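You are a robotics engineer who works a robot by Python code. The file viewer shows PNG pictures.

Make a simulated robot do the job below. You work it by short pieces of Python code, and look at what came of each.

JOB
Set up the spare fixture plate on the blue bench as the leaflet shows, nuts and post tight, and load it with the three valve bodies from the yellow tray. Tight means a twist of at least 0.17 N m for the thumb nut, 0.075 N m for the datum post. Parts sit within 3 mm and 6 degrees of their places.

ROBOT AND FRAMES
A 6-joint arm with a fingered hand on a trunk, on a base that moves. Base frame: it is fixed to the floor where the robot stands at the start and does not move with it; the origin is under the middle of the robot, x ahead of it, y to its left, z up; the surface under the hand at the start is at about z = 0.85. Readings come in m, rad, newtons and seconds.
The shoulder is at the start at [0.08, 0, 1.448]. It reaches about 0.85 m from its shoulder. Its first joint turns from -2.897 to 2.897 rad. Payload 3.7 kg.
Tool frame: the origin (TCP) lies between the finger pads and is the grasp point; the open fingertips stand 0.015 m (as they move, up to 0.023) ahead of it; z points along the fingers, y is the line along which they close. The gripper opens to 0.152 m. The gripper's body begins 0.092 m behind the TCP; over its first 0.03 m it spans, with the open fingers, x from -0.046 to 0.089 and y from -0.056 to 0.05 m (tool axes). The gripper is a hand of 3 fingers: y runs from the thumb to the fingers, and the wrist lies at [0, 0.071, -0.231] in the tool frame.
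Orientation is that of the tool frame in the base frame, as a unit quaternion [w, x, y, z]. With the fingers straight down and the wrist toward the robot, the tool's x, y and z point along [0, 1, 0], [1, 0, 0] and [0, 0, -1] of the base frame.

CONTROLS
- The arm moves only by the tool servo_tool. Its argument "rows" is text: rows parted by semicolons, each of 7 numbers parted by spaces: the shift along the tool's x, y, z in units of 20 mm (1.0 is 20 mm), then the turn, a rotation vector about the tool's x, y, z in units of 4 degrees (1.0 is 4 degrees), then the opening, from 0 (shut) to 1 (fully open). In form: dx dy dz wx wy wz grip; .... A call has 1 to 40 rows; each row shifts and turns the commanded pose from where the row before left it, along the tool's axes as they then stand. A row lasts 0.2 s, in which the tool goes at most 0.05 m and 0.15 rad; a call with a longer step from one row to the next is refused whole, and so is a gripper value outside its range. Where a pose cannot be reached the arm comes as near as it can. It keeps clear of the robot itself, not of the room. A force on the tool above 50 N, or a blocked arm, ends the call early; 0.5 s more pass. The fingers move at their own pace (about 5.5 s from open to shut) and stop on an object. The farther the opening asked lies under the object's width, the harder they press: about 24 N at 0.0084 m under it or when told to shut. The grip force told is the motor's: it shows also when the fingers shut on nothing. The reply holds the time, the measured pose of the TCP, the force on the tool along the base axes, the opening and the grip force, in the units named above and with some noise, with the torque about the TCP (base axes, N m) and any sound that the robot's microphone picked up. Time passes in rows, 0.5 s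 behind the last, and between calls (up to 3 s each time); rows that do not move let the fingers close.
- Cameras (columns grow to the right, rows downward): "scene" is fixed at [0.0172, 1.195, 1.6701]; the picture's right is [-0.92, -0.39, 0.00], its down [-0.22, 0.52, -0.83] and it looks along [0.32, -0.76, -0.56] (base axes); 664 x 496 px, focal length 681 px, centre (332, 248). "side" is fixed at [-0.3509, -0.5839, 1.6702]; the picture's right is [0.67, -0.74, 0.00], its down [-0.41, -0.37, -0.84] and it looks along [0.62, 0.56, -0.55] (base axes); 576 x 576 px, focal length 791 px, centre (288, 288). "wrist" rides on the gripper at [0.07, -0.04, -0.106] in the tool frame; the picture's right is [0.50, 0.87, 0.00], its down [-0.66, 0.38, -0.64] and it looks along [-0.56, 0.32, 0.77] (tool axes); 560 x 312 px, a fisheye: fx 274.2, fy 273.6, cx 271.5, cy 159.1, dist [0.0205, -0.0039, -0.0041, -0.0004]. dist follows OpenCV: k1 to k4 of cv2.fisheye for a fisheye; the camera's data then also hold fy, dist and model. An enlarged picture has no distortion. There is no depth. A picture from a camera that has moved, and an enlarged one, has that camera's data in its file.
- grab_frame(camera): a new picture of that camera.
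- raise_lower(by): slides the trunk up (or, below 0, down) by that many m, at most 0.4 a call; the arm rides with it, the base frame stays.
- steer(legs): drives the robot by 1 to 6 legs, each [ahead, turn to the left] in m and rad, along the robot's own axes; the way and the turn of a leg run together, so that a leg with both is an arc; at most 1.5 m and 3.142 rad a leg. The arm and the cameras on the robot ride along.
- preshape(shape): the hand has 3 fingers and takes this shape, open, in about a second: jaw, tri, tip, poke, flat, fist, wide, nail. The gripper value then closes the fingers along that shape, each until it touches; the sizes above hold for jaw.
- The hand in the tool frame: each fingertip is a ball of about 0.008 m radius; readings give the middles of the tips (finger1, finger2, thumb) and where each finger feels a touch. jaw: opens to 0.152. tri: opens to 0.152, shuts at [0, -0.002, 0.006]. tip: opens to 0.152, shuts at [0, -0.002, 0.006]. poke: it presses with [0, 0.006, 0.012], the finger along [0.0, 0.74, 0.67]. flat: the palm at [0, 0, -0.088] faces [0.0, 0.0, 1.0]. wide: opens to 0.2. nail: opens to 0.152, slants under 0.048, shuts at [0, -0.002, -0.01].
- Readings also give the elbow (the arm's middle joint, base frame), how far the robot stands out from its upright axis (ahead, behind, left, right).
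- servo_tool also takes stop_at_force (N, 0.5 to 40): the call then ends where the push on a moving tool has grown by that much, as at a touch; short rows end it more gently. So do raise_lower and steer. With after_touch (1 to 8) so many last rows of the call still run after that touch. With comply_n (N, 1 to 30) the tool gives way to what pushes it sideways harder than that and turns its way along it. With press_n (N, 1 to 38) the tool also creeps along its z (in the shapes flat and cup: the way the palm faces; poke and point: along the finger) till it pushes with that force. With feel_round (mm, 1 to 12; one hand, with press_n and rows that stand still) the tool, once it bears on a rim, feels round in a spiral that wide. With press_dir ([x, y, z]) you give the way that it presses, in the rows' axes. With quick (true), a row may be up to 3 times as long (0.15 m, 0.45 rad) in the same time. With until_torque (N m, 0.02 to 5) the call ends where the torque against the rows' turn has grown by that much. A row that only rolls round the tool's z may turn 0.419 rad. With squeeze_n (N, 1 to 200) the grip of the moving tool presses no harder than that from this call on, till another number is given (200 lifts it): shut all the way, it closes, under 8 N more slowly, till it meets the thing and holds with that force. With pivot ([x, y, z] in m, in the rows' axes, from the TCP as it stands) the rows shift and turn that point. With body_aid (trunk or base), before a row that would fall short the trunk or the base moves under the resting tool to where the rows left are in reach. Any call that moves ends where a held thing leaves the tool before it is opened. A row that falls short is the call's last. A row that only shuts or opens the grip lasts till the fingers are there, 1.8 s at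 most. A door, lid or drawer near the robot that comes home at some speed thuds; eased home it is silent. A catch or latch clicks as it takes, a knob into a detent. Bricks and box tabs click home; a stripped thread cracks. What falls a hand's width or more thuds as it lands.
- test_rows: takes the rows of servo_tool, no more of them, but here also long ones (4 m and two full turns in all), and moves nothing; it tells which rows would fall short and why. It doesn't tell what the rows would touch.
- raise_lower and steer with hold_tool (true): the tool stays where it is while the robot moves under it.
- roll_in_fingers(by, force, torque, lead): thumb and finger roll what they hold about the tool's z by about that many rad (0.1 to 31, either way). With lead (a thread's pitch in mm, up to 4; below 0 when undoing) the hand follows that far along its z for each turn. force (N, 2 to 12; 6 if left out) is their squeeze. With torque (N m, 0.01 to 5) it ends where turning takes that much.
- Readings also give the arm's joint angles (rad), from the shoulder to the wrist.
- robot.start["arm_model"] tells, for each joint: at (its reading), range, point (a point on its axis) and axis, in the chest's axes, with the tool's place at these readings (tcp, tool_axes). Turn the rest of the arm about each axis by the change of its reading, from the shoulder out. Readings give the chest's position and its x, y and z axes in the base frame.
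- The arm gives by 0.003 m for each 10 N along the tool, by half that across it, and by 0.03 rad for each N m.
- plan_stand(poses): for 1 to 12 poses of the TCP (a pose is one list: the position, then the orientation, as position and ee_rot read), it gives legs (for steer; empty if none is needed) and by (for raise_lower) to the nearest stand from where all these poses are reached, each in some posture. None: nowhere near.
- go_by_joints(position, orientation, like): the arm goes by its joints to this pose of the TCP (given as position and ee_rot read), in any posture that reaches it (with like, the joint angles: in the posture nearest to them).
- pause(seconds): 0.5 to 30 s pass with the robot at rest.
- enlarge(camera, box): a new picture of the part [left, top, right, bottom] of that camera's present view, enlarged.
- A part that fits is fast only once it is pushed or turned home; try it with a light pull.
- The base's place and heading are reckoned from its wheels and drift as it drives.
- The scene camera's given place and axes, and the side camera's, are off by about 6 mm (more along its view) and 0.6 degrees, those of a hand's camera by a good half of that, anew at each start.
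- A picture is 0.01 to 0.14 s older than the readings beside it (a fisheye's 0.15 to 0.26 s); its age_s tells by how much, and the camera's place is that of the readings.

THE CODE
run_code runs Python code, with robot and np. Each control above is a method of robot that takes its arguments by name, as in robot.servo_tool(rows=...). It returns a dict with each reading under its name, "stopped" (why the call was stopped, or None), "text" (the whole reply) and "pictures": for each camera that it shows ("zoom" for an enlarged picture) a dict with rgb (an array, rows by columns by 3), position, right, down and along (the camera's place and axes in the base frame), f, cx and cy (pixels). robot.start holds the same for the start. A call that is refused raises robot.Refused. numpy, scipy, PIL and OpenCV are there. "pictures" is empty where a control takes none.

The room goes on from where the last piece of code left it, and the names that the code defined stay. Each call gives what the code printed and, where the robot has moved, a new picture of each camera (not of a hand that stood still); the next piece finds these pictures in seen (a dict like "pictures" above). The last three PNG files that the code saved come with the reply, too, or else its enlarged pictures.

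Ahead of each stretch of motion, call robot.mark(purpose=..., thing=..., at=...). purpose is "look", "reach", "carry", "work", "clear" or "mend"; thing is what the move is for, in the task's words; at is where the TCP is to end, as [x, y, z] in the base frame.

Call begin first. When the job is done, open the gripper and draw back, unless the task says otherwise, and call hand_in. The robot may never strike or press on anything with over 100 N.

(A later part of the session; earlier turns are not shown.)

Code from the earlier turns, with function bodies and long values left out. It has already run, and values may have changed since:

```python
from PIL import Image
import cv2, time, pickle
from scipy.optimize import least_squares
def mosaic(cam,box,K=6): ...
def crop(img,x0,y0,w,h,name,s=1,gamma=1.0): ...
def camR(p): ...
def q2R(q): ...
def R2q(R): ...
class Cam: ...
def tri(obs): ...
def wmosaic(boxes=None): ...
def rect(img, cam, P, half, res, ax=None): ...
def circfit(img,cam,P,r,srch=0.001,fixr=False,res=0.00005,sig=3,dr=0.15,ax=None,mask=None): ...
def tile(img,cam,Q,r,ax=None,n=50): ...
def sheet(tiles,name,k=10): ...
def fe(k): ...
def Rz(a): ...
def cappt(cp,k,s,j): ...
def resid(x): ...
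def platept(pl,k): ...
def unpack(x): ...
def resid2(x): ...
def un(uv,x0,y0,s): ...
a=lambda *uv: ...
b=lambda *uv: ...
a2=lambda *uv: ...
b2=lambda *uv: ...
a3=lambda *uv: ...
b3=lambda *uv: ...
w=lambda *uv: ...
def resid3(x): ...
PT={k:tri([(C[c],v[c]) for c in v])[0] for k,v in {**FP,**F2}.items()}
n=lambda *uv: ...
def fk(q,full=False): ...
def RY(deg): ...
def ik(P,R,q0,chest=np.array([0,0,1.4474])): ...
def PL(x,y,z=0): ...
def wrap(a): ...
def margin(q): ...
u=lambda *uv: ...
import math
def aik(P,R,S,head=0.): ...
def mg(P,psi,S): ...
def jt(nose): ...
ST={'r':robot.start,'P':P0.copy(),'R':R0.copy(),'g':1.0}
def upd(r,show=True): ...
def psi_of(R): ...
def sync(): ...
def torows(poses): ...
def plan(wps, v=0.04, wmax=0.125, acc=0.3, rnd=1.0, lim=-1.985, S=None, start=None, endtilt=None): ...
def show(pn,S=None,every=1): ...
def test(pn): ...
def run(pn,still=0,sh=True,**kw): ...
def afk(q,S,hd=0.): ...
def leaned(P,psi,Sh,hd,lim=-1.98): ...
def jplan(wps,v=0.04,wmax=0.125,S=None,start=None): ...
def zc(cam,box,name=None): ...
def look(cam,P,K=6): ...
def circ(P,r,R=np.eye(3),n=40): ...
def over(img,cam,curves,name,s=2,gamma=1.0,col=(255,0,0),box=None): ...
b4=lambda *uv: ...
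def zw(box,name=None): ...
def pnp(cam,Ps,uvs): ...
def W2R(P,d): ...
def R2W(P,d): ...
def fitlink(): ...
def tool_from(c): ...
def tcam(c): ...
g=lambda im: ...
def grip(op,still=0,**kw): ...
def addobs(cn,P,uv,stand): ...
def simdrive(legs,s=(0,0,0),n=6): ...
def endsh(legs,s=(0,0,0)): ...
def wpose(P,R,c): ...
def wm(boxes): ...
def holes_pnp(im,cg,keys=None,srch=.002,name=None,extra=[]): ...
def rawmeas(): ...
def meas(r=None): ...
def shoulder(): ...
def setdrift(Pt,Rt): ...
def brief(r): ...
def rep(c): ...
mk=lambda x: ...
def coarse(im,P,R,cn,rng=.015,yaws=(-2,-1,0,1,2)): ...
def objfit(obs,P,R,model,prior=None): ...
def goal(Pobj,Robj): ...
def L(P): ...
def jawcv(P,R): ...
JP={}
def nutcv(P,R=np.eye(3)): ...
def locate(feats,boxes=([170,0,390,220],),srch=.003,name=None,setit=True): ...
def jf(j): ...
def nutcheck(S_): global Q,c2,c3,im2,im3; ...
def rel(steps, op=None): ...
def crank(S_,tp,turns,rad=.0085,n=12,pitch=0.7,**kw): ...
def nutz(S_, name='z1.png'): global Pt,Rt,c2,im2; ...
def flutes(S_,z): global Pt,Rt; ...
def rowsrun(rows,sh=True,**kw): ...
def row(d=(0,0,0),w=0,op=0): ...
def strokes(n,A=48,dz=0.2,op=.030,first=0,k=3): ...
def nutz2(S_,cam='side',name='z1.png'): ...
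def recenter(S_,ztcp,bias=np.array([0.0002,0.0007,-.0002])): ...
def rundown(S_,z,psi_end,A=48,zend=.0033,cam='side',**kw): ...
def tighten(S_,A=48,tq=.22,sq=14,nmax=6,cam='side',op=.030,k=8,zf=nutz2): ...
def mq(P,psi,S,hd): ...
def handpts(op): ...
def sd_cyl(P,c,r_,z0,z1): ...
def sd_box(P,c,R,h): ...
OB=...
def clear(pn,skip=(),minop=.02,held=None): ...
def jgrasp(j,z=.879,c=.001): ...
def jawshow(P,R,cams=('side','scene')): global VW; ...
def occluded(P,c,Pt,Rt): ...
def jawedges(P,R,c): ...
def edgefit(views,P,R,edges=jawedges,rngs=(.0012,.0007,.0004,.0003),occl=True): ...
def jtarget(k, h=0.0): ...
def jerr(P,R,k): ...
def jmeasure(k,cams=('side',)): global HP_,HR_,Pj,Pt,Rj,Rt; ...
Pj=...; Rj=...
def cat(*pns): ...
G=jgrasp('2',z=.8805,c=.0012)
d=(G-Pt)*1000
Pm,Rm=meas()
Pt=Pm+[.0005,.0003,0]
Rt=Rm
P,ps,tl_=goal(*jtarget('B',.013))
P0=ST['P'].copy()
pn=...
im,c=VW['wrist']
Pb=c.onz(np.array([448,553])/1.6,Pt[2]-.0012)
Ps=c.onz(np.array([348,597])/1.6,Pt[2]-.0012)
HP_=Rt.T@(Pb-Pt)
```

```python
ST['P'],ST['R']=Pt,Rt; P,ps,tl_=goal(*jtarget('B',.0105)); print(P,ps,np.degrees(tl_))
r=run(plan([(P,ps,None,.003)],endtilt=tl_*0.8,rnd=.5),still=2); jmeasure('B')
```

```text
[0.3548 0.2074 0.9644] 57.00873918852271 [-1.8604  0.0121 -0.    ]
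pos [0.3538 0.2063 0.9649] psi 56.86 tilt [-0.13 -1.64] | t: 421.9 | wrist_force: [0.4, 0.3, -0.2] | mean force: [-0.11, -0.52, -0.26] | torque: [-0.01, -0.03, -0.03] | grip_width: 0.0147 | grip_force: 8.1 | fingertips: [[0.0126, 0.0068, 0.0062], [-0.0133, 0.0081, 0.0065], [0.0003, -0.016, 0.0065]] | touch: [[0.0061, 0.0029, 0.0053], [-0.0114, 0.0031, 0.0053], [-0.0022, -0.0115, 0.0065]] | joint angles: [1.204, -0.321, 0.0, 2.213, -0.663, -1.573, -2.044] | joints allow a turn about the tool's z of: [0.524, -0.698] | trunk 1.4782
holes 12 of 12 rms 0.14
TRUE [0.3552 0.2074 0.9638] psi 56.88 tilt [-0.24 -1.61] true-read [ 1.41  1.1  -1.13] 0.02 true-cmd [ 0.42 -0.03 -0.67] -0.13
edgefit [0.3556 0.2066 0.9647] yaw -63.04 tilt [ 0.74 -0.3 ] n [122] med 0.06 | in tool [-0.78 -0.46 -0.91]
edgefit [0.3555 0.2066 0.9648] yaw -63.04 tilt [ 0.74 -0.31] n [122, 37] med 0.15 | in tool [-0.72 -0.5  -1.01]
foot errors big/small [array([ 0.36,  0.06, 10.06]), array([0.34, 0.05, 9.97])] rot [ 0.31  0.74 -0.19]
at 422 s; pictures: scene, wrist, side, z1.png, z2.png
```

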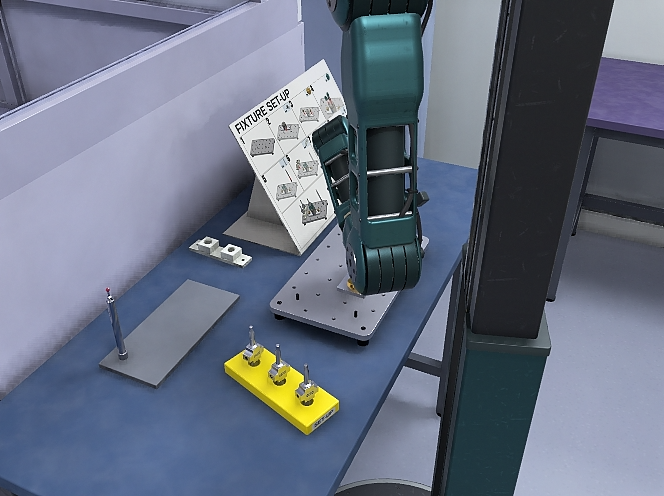

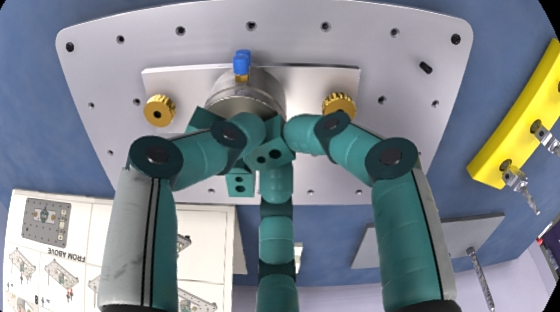

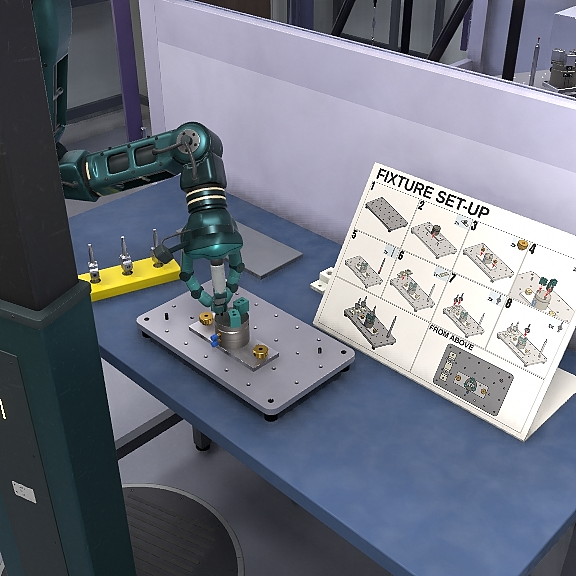

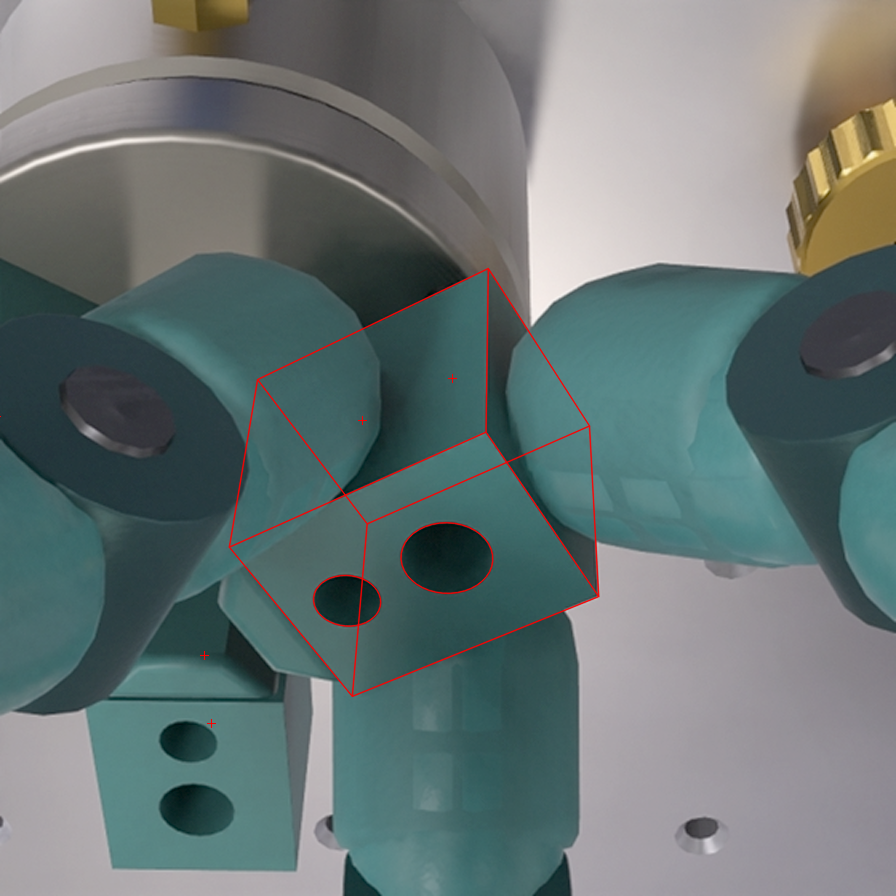

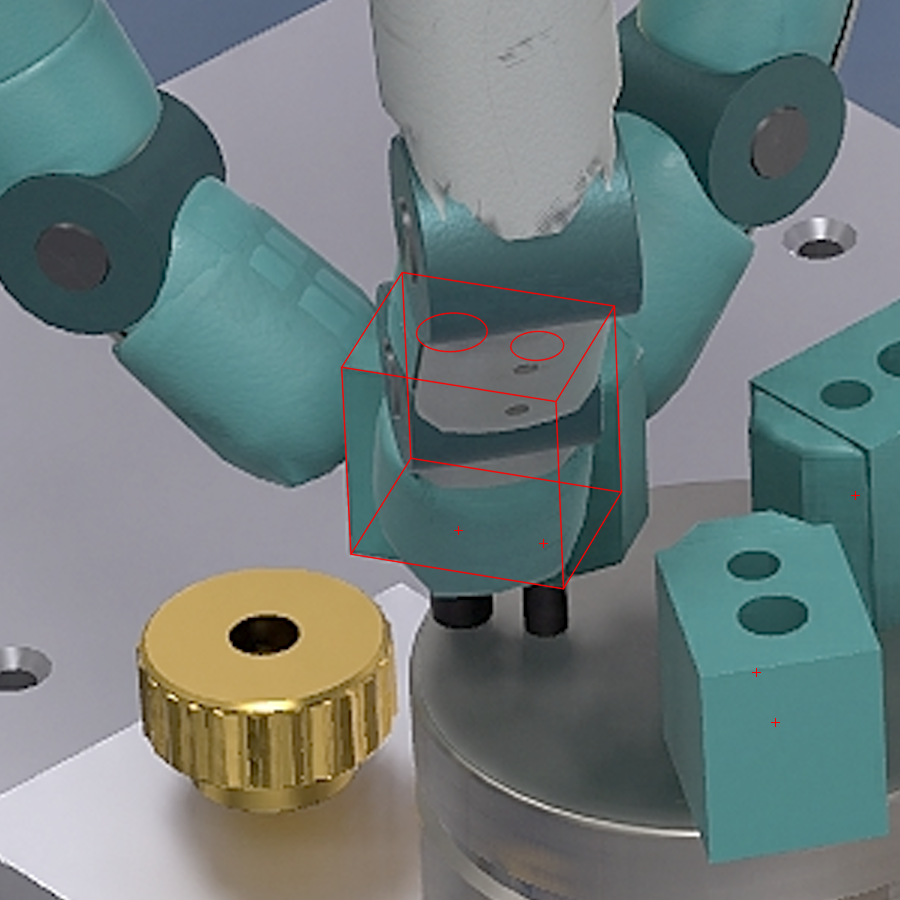

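```python
r=run(rel([(-0.3,0,-1.5,1),(0,0,-6,4),(0,0,-5,5)]),still=2,stop_at_force=4); jmeasure('B')
```

```text
pos [0.3549 0.2068 0.9538] psi 56.86 tilt [-0.13 -1.64] | t: 424.7 | wrist_force: [-0.1, -0.2, 1.2] | mean force: [-0.72, 0.57, 3.98] | torque: [-0.01, -0.02, -0.01] | grip_width: 0.0147 | grip_force: 7.7 | fingertips: [[0.0126, 0.0068, 0.0062], [-0.0133, 0.0081, 0.0065], [0.0003, -0.016, 0.0065]] | touch: [[0.0056, 0.003, 0.0061], [-0.0114, 0.0039, 0.006], [-0.0026, -0.0106, 0.0062]] | joint angles: [1.208, -0.326, 0.0, 2.176, -0.661, -1.539, -2.019] | joints allow a turn about the tool's z of: [0.698, -0.698] | stopped in row 12: the force on the tool changed by as much as was asked; the commanded pose now lies on the row's line, as far along as the tool got | trunk 1.4781
STOPPED stopped in row 12: the force on the tool changed by as much as was asked; the commanded pose now lies on the row's line, as far along as the tool got
holes 12 of 12 rms 0.12
TRUE [0.3549 0.207  0.9535] psi 56.89 tilt [-0.19 -1.63] true-read [ 0.03  0.29 -0.26] 0.03 true-cmd [ 0.03  0.29 -0.26] 0.03
edgefit [0.3553 0.2064 0.9548] yaw -62.92 tilt [-0.07  0.02] n [129] med 0.06 | in tool [-0.68 -0.37 -1.2 ]
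edgefit [0.3552 0.2064 0.9549] yaw -62.93 tilt [-0.08  0.02] n [129, 37] med 0.10 | in tool [-0.59 -0.43 -1.33]
foot errors big/small [array([ 0.3 , -0.23,  0.15]), array([ 0.29, -0.23,  0.16])] rot [-0.02 -0.08 -0.08]
at 425 s; pictures: scene, wrist, side, z1.png, z2.png
```

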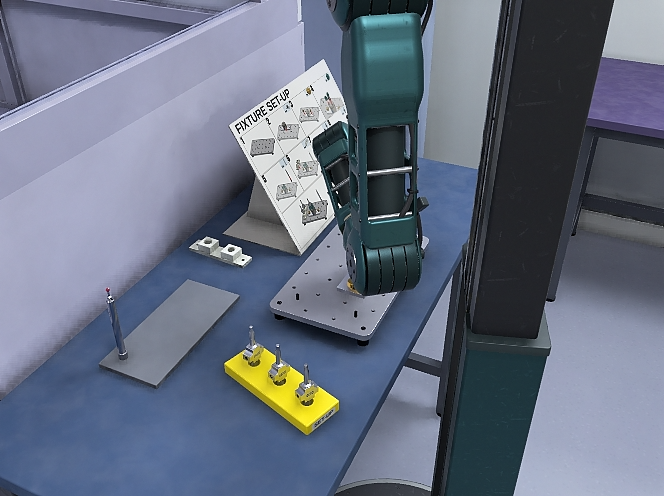

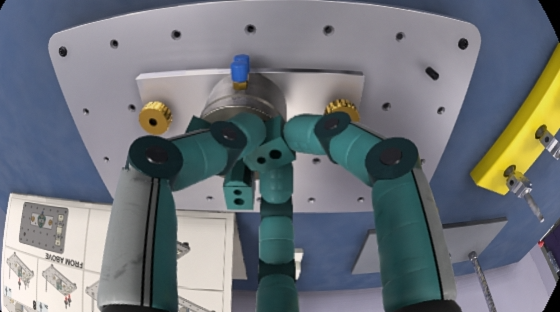

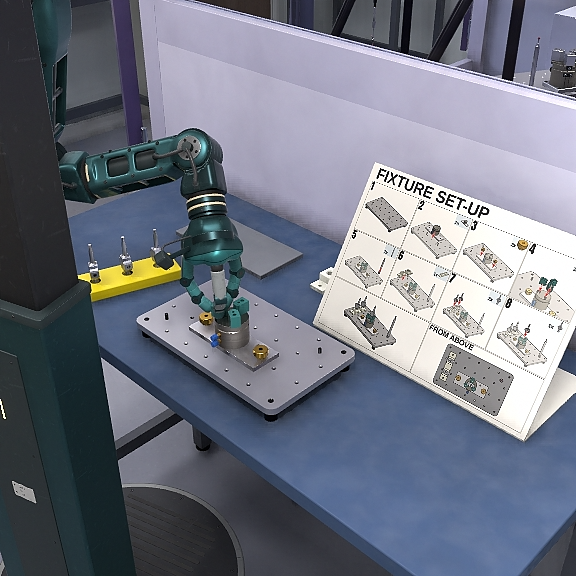

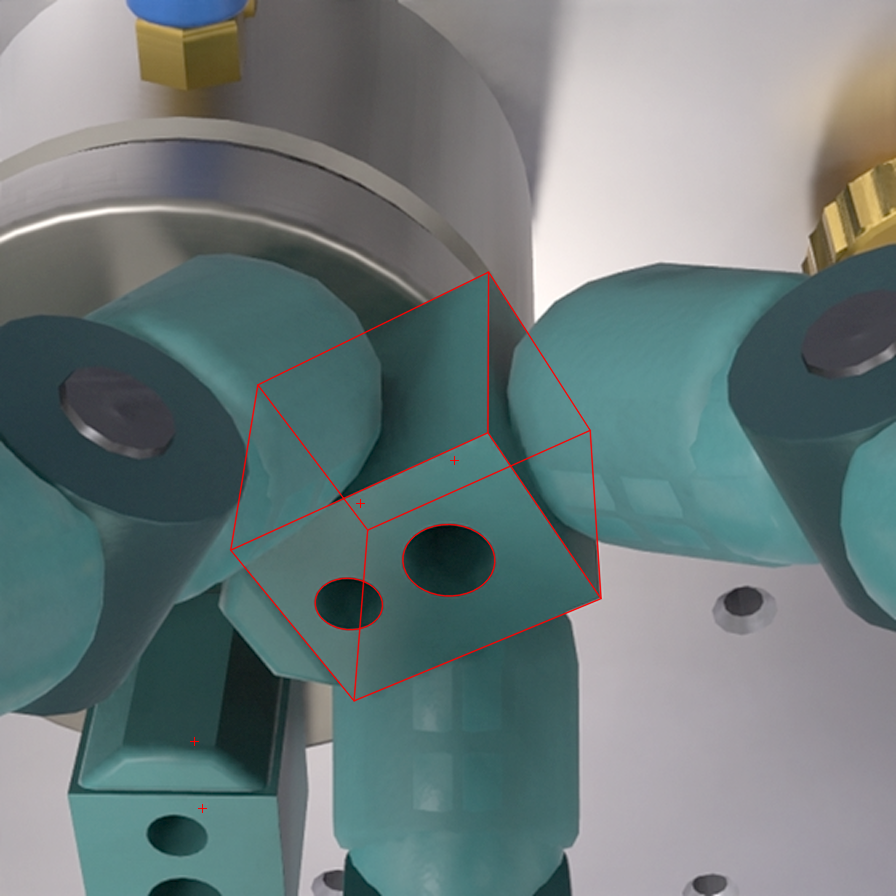

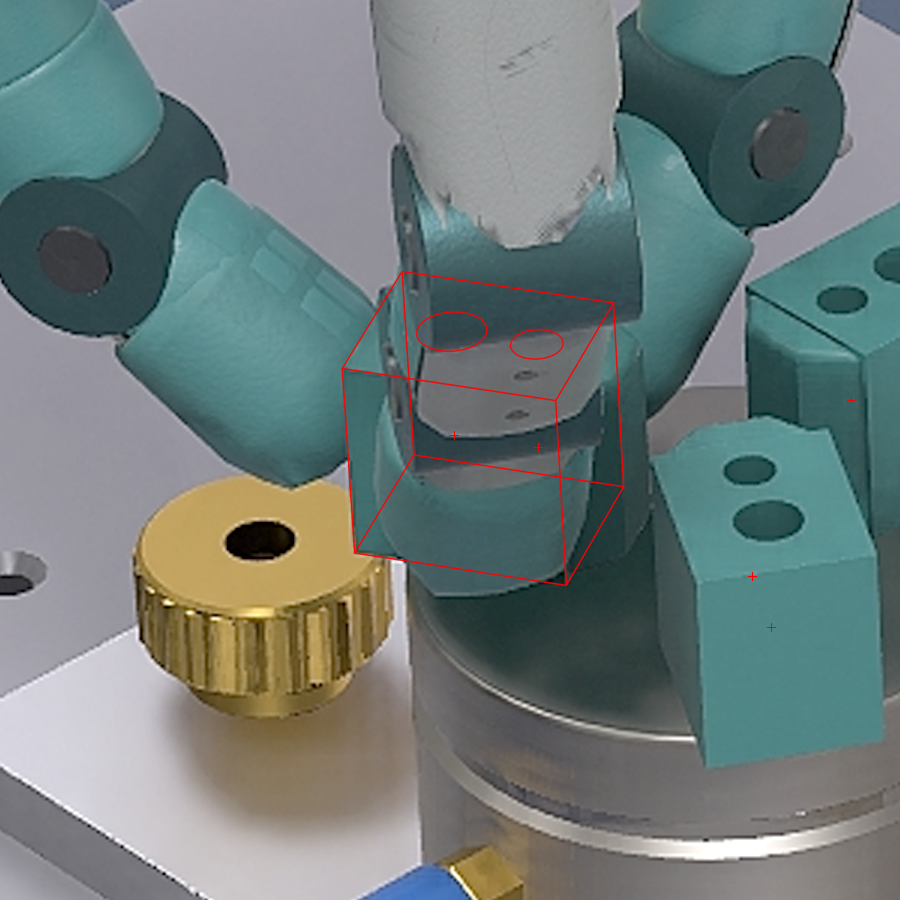

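```python
JP['2']=(Pj,Rj)
im,c=look('scene',np.array([.6724,.5455,.935]),6);Image.fromarray(im).resize((im.shape[1]*2,im.shape[0]*2),Image.BICUBIC).save('z1.png')
im,c=look('side',PL(55,-125,5),6);Image.fromarray(im).resize((im.shape[1]*2,im.shape[0]*2),Image.BICUBIC).save('z2.png')
p=robot.enlarge(camera='side',box=[335,215,431,311])['pictures']['zoom'];Image.fromarray(p['rgb']).resize((1152,1152),Image.BICUBIC).save('z3.png')
```

```text
at 425 s; pictures: z1.png, z2.png, z3.png
```

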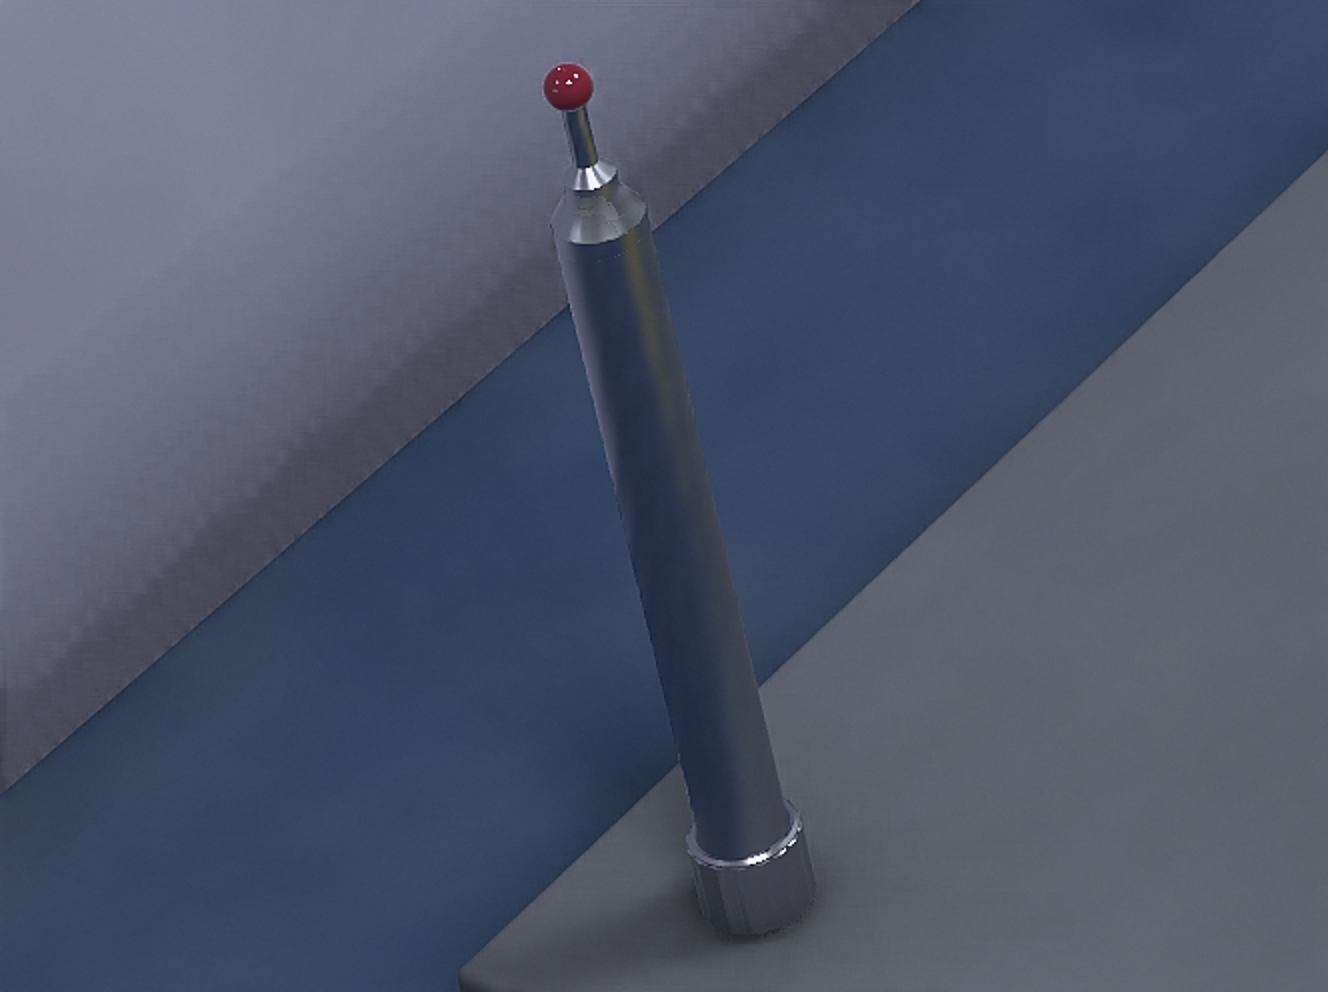

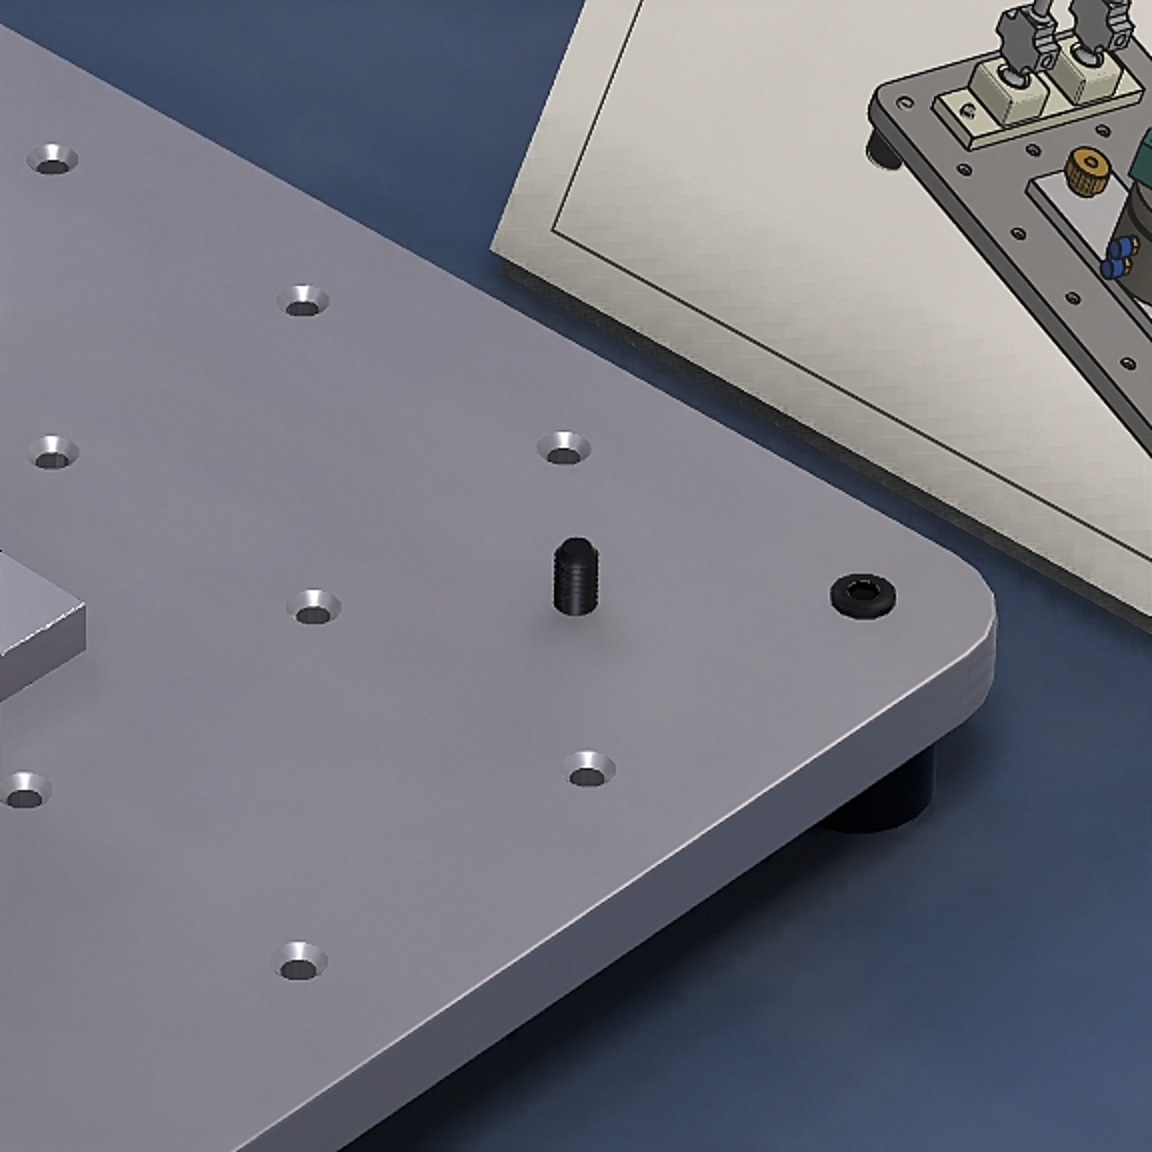

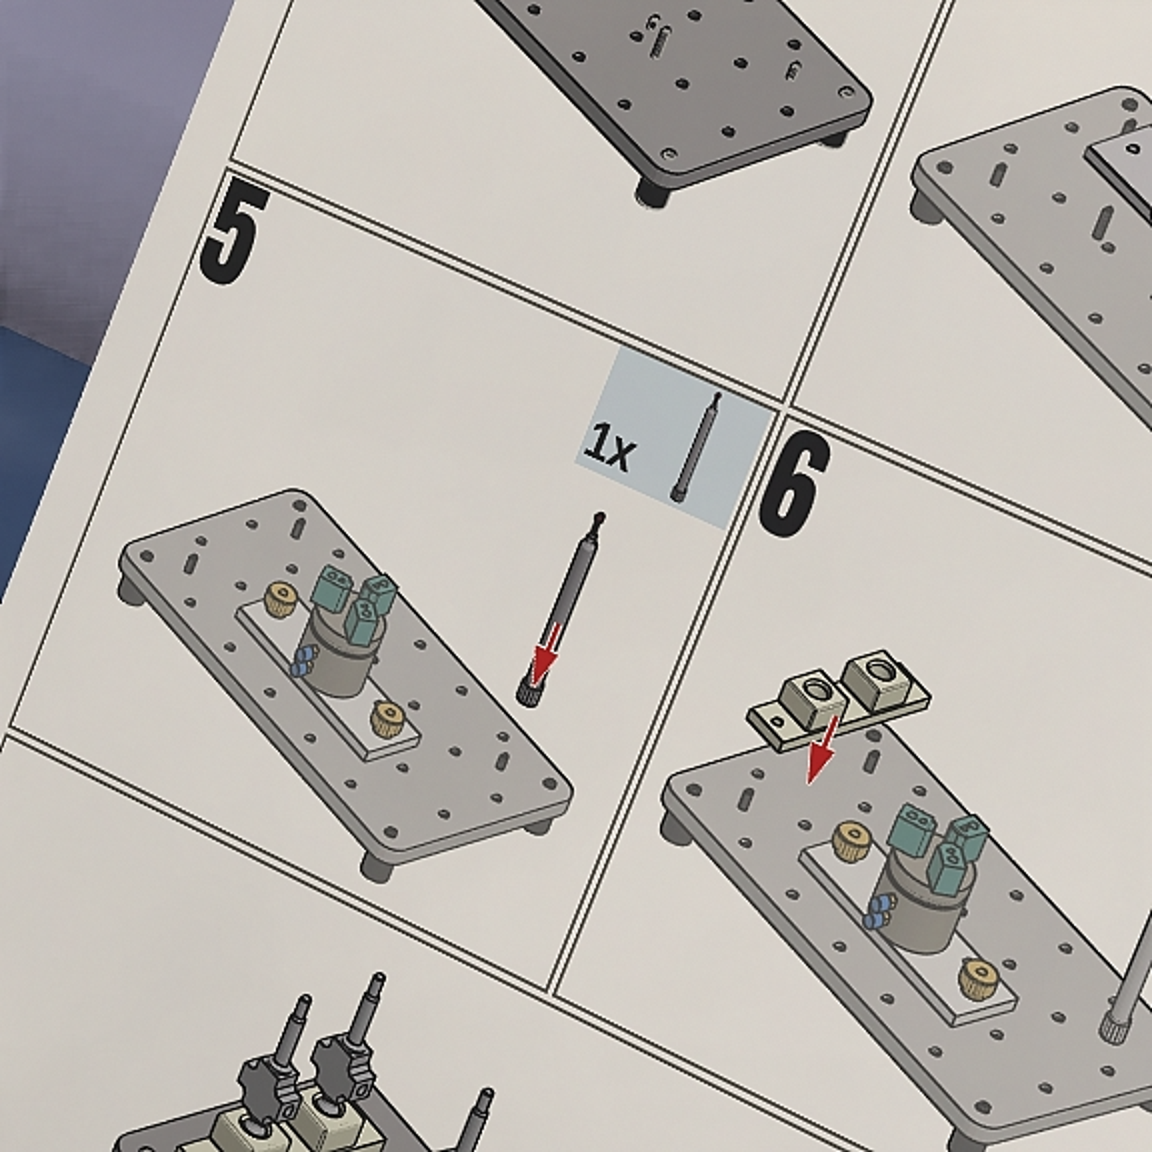

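```python
Sh,hd=shoulder();PA=np.array([.6724,.5455,.86]);SP=PL(55,-125,0);print(SP,PT['ball'])
def rngs(P,S=None,m=.03):
    Sh,hd=S or shoulder();ps=np.arange(-180,360,1);ok=np.array([mq(P,p,Sh,hd)>m for p in ps]);e=np.flatnonzero(np.diff(ok.astype(int)));return [(int(ps[i]),'in' if ok[i+1] else 'out') for i in e]
for z in (.08,.13,.18): print(z,rngs(PA+[0,0,z]))
for z in (.075,.085,.1,.14): print(z,rngs(SP+[0,0,z]))
G=PA+[0,0,.080];P0=ST['P'].copy()
OB['post']
pn=plan([(P0+[0,0,.032],None,None,.015),(P0+[.05,.05,.055],72,.034),(G+[-.035,-.035,.10],150,.04),(G+[0,0,.085],155,None,.025),(G+[0,0,.03],155,None,.02),(G,155,.03,.015)],start=(ST['P'],ST['R'],.027/.152))
clear({'poses':[(ST['P'],ST['R'],.027/.152)],'psi':0,'tl':[0]},skip=('j2',))
clear(pn);show(pn,every=3);test(pn)
```

```text
[0.4409 0.0609 0.882 ] [0.6725 0.5455 1.0055]
0.08 [(-170, 'out'), (-155, 'in'), (-51, 'out'), (85, 'in'), (190, 'out'), (205, 'in'), (309, 'out')]
0.13 [(-171, 'out'), (-154, 'in'), (-67, 'out'), (102, 'in'), (189, 'out'), (206, 'in'), (293, 'out')]
0.18 [(-173, 'out'), (-153, 'in'), (-81, 'out'), (115, 'in'), (187, 'out'), (207, 'in'), (279, 'out')]
0.075 [(-144, 'out'), (10, 'in'), (105, 'out'), (121, 'in'), (216, 'out')]
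0.085 [(-147, 'out'), (13, 'in'), (105, 'out'), (121, 'in'), (213, 'out')]
0.1 [(-151, 'out'), (17, 'in'), (104, 'out'), (121, 'in'), (209, 'out')]
0.14 [(-162, 'out'), (28, 'in'), (103, 'out'), (122, 'in'), (198, 'out')]
clearance {'chuck': (4, 0, 'f2'), 'j1': (5, 0, 'th'), 'j3': (4, 0, 'f2')}
joint margin 0.388 rows 1 max tilt 0.0
clearance {'chuck': (6, 0, 'f2'), 'post': (7, 23, 'body'), 'j1': (5, 0, 'th'), 'j2': (2, 0, 'f2'), 'j3': (4, 0, 'f2')}
joint margin 0.120 rows 24 max tilt 0.0
0 [0.3549 0.2068 0.956 ] psi 57 tilt 0.0 g 0.027 w 0.00 (array([ 1.2 , -0.32,  0.  ,  2.19, -0.66, -1.55, -2.03]), 0.19)
3 [0.3753 0.2271 0.9952] psi 63 tilt 0.0 g 0.030 w 0.10 (array([ 1.09, -0.31,  0.  ,  2.34, -0.65, -1.71, -2.12]), 0.18)
6 [0.4421 0.2973 1.0138] psi 84 tilt 0.0 g 0.035 w 0.12 (array([ 0.58, -0.31,  0.  ,  2.41, -0.71, -1.84, -2.08]), 0.17)
9 [0.506  0.3671 1.0224] psi 106 tilt 0.0 g 0.037 w 0.12 (array([ 0.2 , -0.21,  0.  ,  2.37, -0.72, -1.89, -2.12]), 0.2)
12 [0.5699 0.4368 1.0309] psi 127 tilt 0.0 g 0.038 w 0.12 (array([-0.02, -0.04,  0.  ,  2.25, -0.67, -1.84, -2.24]), 0.25)
15 [0.6335 0.5061 1.0387] psi 148 tilt 0.0 g 0.040 w 0.12 (array([-0.14,  0.13,  0.  ,  2.06, -0.56, -1.72, -2.41]), 0.31)
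18 [0.6724 0.5455 1.0098] psi 155 tilt 0.0 g 0.040 w 0.01 (array([-0.18,  0.22,  0.  ,  1.82, -0.52, -1.55, -2.39]), 0.36)
21 [0.6724 0.5455 0.955 ] psi 155 tilt 0.0 g 0.035 w 0.00 (array([-0.18,  0.18,  0.  ,  1.66, -0.53, -1.38, -2.29]), 0.36)
23 [0.6724 0.5455 0.94  ] psi 155 tilt 0.0 g 0.030 w 0.00 (array([-0.18,  0.18,  0.  ,  1.61, -0.53, -1.33, -2.26]), 0.36)
every row is in reach
fingertips at the last pose, as now bent (base frame): [[0.668, 0.527, 0.934], [0.678, 0.551, 0.934], [0.694, 0.528, 0.934]]
at 425 s; pictures: scene, wrist, side
```

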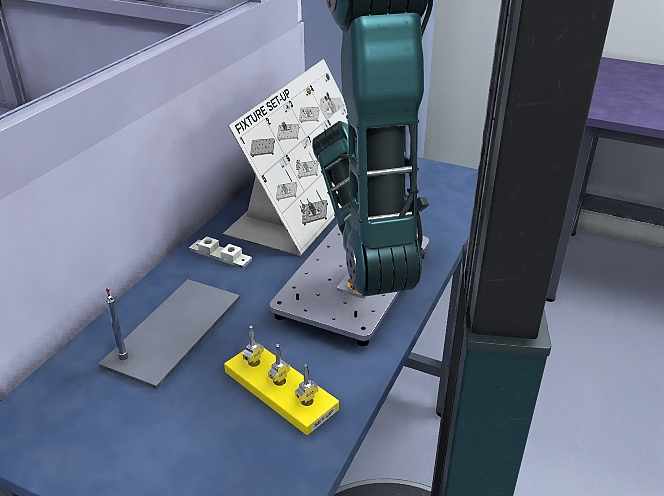

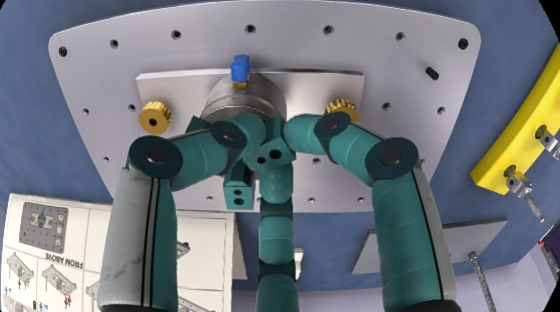

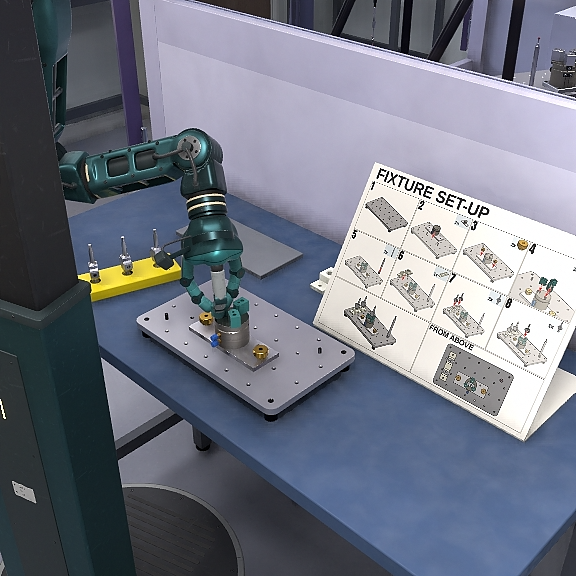

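```python
G=PA+[0,0,.083]
pn=plan([(P0+[0,0,.032],None,None,.015),(P0+[.05,.05,.055],72,.034),(G+[-.025,-.025,.10],138,.04),(G+[0,0,.09],140,None,.025),(G+[0,0,.02],140,.034,.02)],start=(ST['P'],ST['R'],.027/.152))
if clear(pn)>0:
    robot.mark(purpose='clear',thing='jaw',at=L(P0+[0,0,.03]))
    r=grip(.027,still=1)
    robot.mark(purpose='reach',thing='datum post',at=L(G))
    r=run(pn,still=2)
def postcv(P,R,c):
    a=R[:,2];cv=[]
    for z0,z1,r_ in ((0,.013,.008),(.014,.1245,.006)):
        n_=np.cross(a,P-c.C);n_/=np.linalg.norm(n_)
        for s in (1,-1): cv.append(np.array([P+a*z0+s*n_*r_,P+a*z1+s*n_*r_]))
    th=np.linspace(0,2*np.pi,60)
    for z,r_ in((0,.008),(.013,.008),(.1245,.006)): cv.append(P+np.c_[r_*np.cos(th),r_*np.sin(th),0*th+z]@R.T)
    cv.append(P+a*.1455);return cv
Pt,Rt=meas();im,cn=zw([150,30,400,280]);c=wpose(Pt,Rt,cn);over(im,c,postcv(PA,np.eye(3),c),'z1.png',2,.7)
im,c=look('scene',PA+[0,0,.075]);over(im,c,postcv(PA,np.eye(3),c),'z2.png',2,.7);
```

```text
clearance {'chuck': (6, 0, 'f2'), 'post': (10, 20, 'f2'), 'j1': (5, 0, 'th'), 'j2': (2, 0, 'f2'), 'j3': (4, 0, 'f2')}
joint margin 0.044 rows 21 max tilt 0.0
pos [0.3549 0.2067 0.9534] psi 56.86 tilt [-0.13 -1.64] | t: 426.0 | wrist_force: [0.6, 0.0, 0.8] | mean force: [-0.14, -0.02, 0.4] | torque: [-0.04, 0.01, 0.03] | grip_width: 0.0275 | grip_force: 0.0 | fingertips: [[0.0178, 0.0114, 0.0059], [-0.0181, 0.0106, 0.0063], [0.0, -0.0215, 0.0058]] | joint angles: [1.208, -0.326, 0.0, 2.175, -0.661, -1.538, -2.019] | joints allow a turn about the tool's z of: [0.698, -0.698] | trunk 1.4782
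pos [0.6727 0.5449 0.9636] psi 140.16 tilt [-0.01 -0.26] | t: 430.7 | wrist_force: [0.1, 0.2, 0.2] | mean force: [0.05, 0.46, -0.31] | torque: [0.0, 0.0, -0.01] | grip_width: 0.0346 | grip_force: 0.1 | fingertips: [[0.0223, 0.0129, 0.0062], [-0.0206, 0.0123, 0.0064], [-0.0001, -0.0252, 0.0064]] | joint angles: [-0.208, 0.229, 0.0, 1.623, -0.634, -1.539, -2.061] | joints allow a turn about the tool's z of: [0.873, -0.873] | trunk 1.4782
at 431 s; pictures: scene, wrist, side, z1.png, z2.png
```

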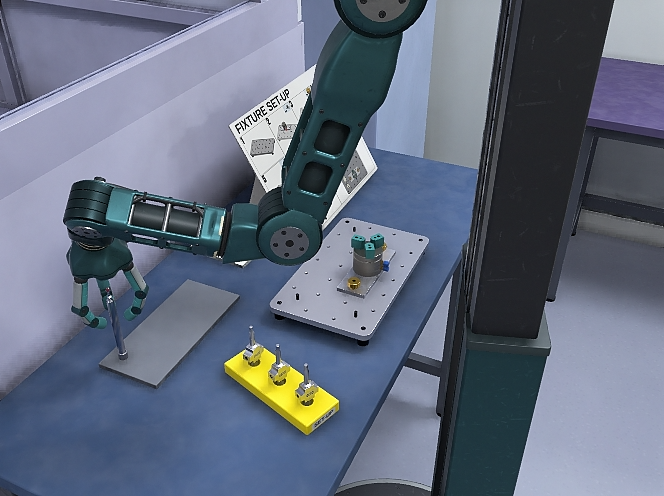

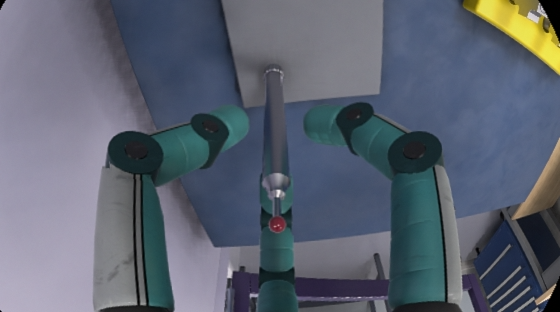

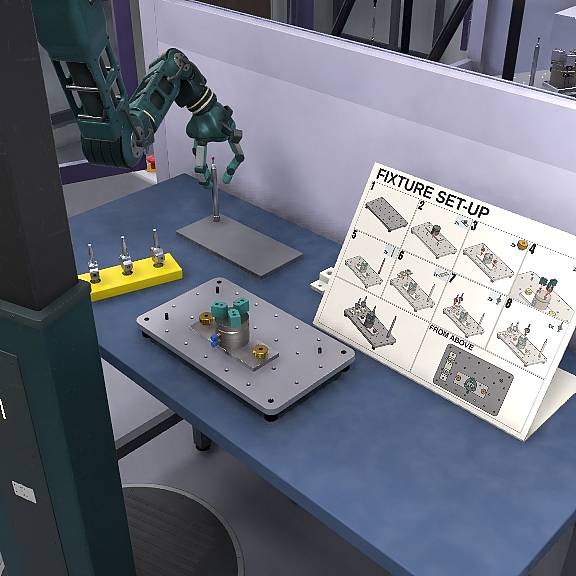

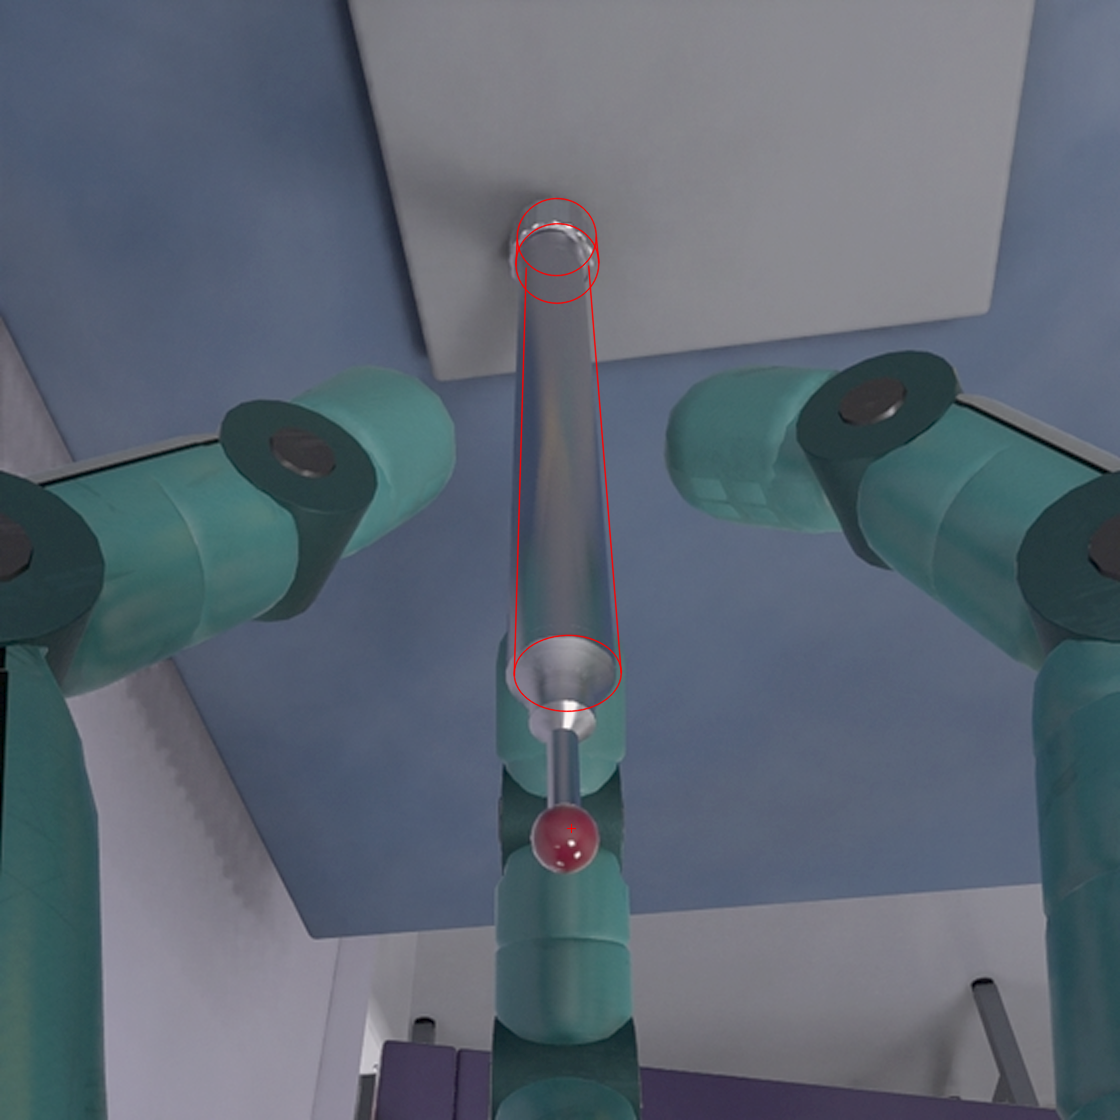

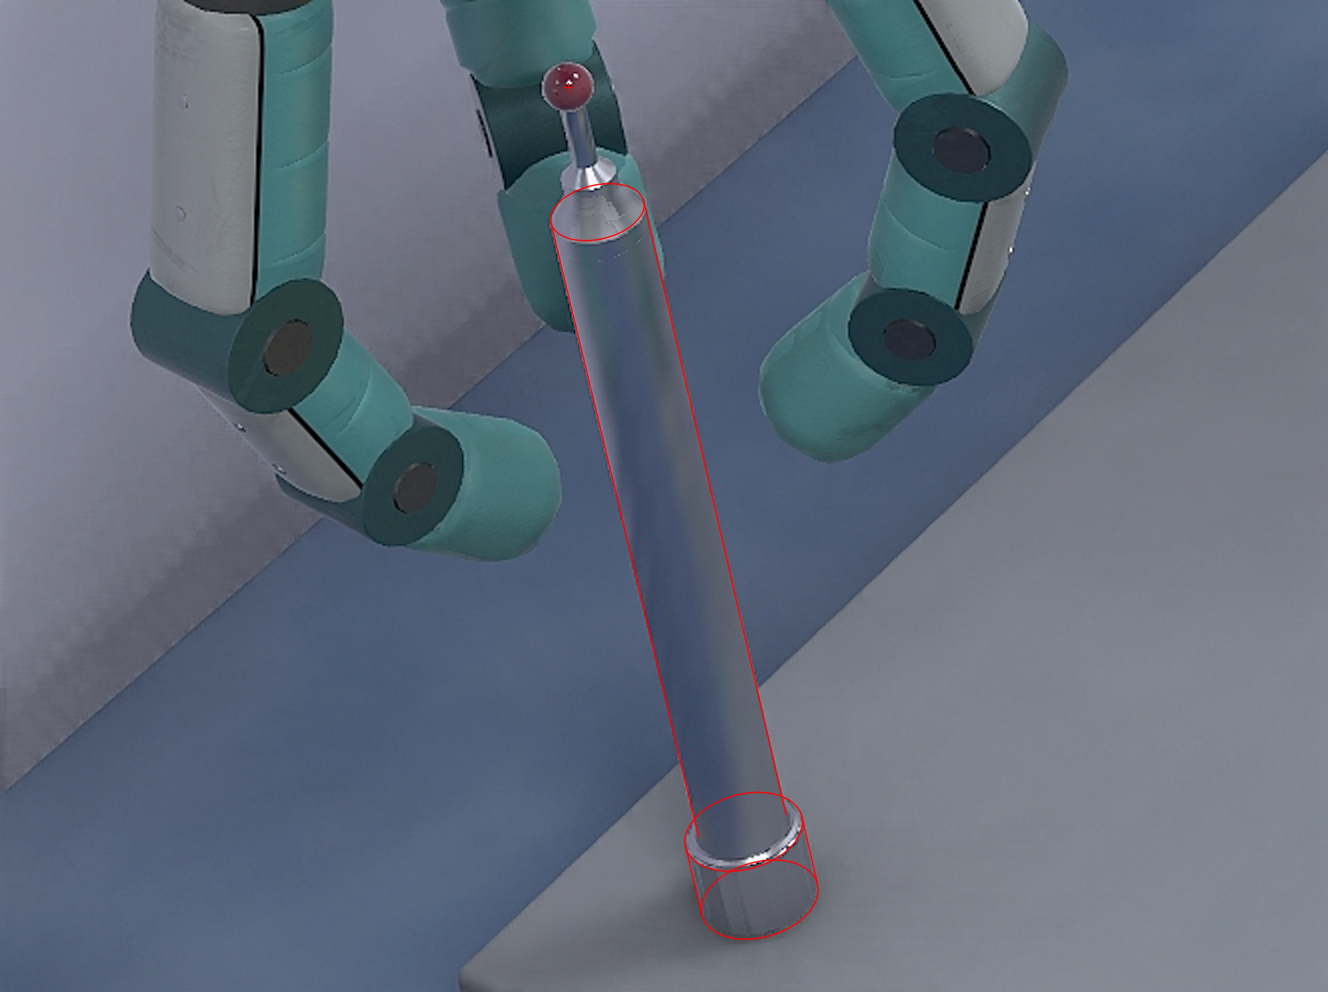

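```python
def balluv(im,c,P,w=.012):
    u=c.proj(P);k=int(w*c.f/np.linalg.norm(P-c.C));x0,y0=max(int(u[0])-k,0),max(int(u[1])-k,0)
    I=im[y0:y0+2*k,x0:x0+2*k].astype(float);I=cv2.resize(I,None,fx=4,fy=4,interpolation=cv2.INTER_CUBIC)
    m=((I[...,0]-I[...,1]>18)&(I[...,0]-I[...,2]>5)).astype(np.uint8);cs,_=cv2.findContours(m,cv2.RETR_EXTERNAL,cv2.CHAIN_APPROX_NONE)
    h=cv2.convexHull(max(cs,key=cv2.contourArea));M=cv2.moments(h)
    return (np.array([M['m10'],M['m01']])/M['m00']+.5)/4-.5+[x0,y0]
ob=[]
for cm in('scene','side'):
    im,c=look(cm,PA+[0,0,.1]);ob.append((c,balluv(im,c,PT['ball'])))
B,res=tri(ob);print(B,res)
im,cn=zw([150,30,400,280]);c=wpose(Pt,Rt,cn);ub=balluv(im,c,B);print(ub,c.proj(B))
def f(x): 
    c=wpose(Pt+x,Rt,cn);return np.r_[(c.proj(B)-ub)/.5,(c.proj(np.r_[B[:2],.86])-(np.array([552,236])/2-.25))/1,x/[.002,.002,.0007]]
o=least_squares(f,np.zeros(3),x_scale=.001);print(o.x*1000,o.fun.round(1));print(Pt+o.x)
print(Rt.T@(np.r_[B[:2],Pt[2]]-Pt-o.x)*1000)
```

```text
[0.6722 0.5454 1.0057] [array([-0., -0.]), array([-0.,  0.])]
[282.6244 418.9027] [286.0227 414.0913]
[-0.645   0.3606 -1.2534] [-0.2 -0.4  0.8  1.1 -0.3  0.2 -1.8]
[0.672  0.5453 0.9623]
[-0.2188 -0.0788 -1.254 ]
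at 431 s; pictures: 482_zoom.png, 483_zoom.png, 484_zoom.png
```

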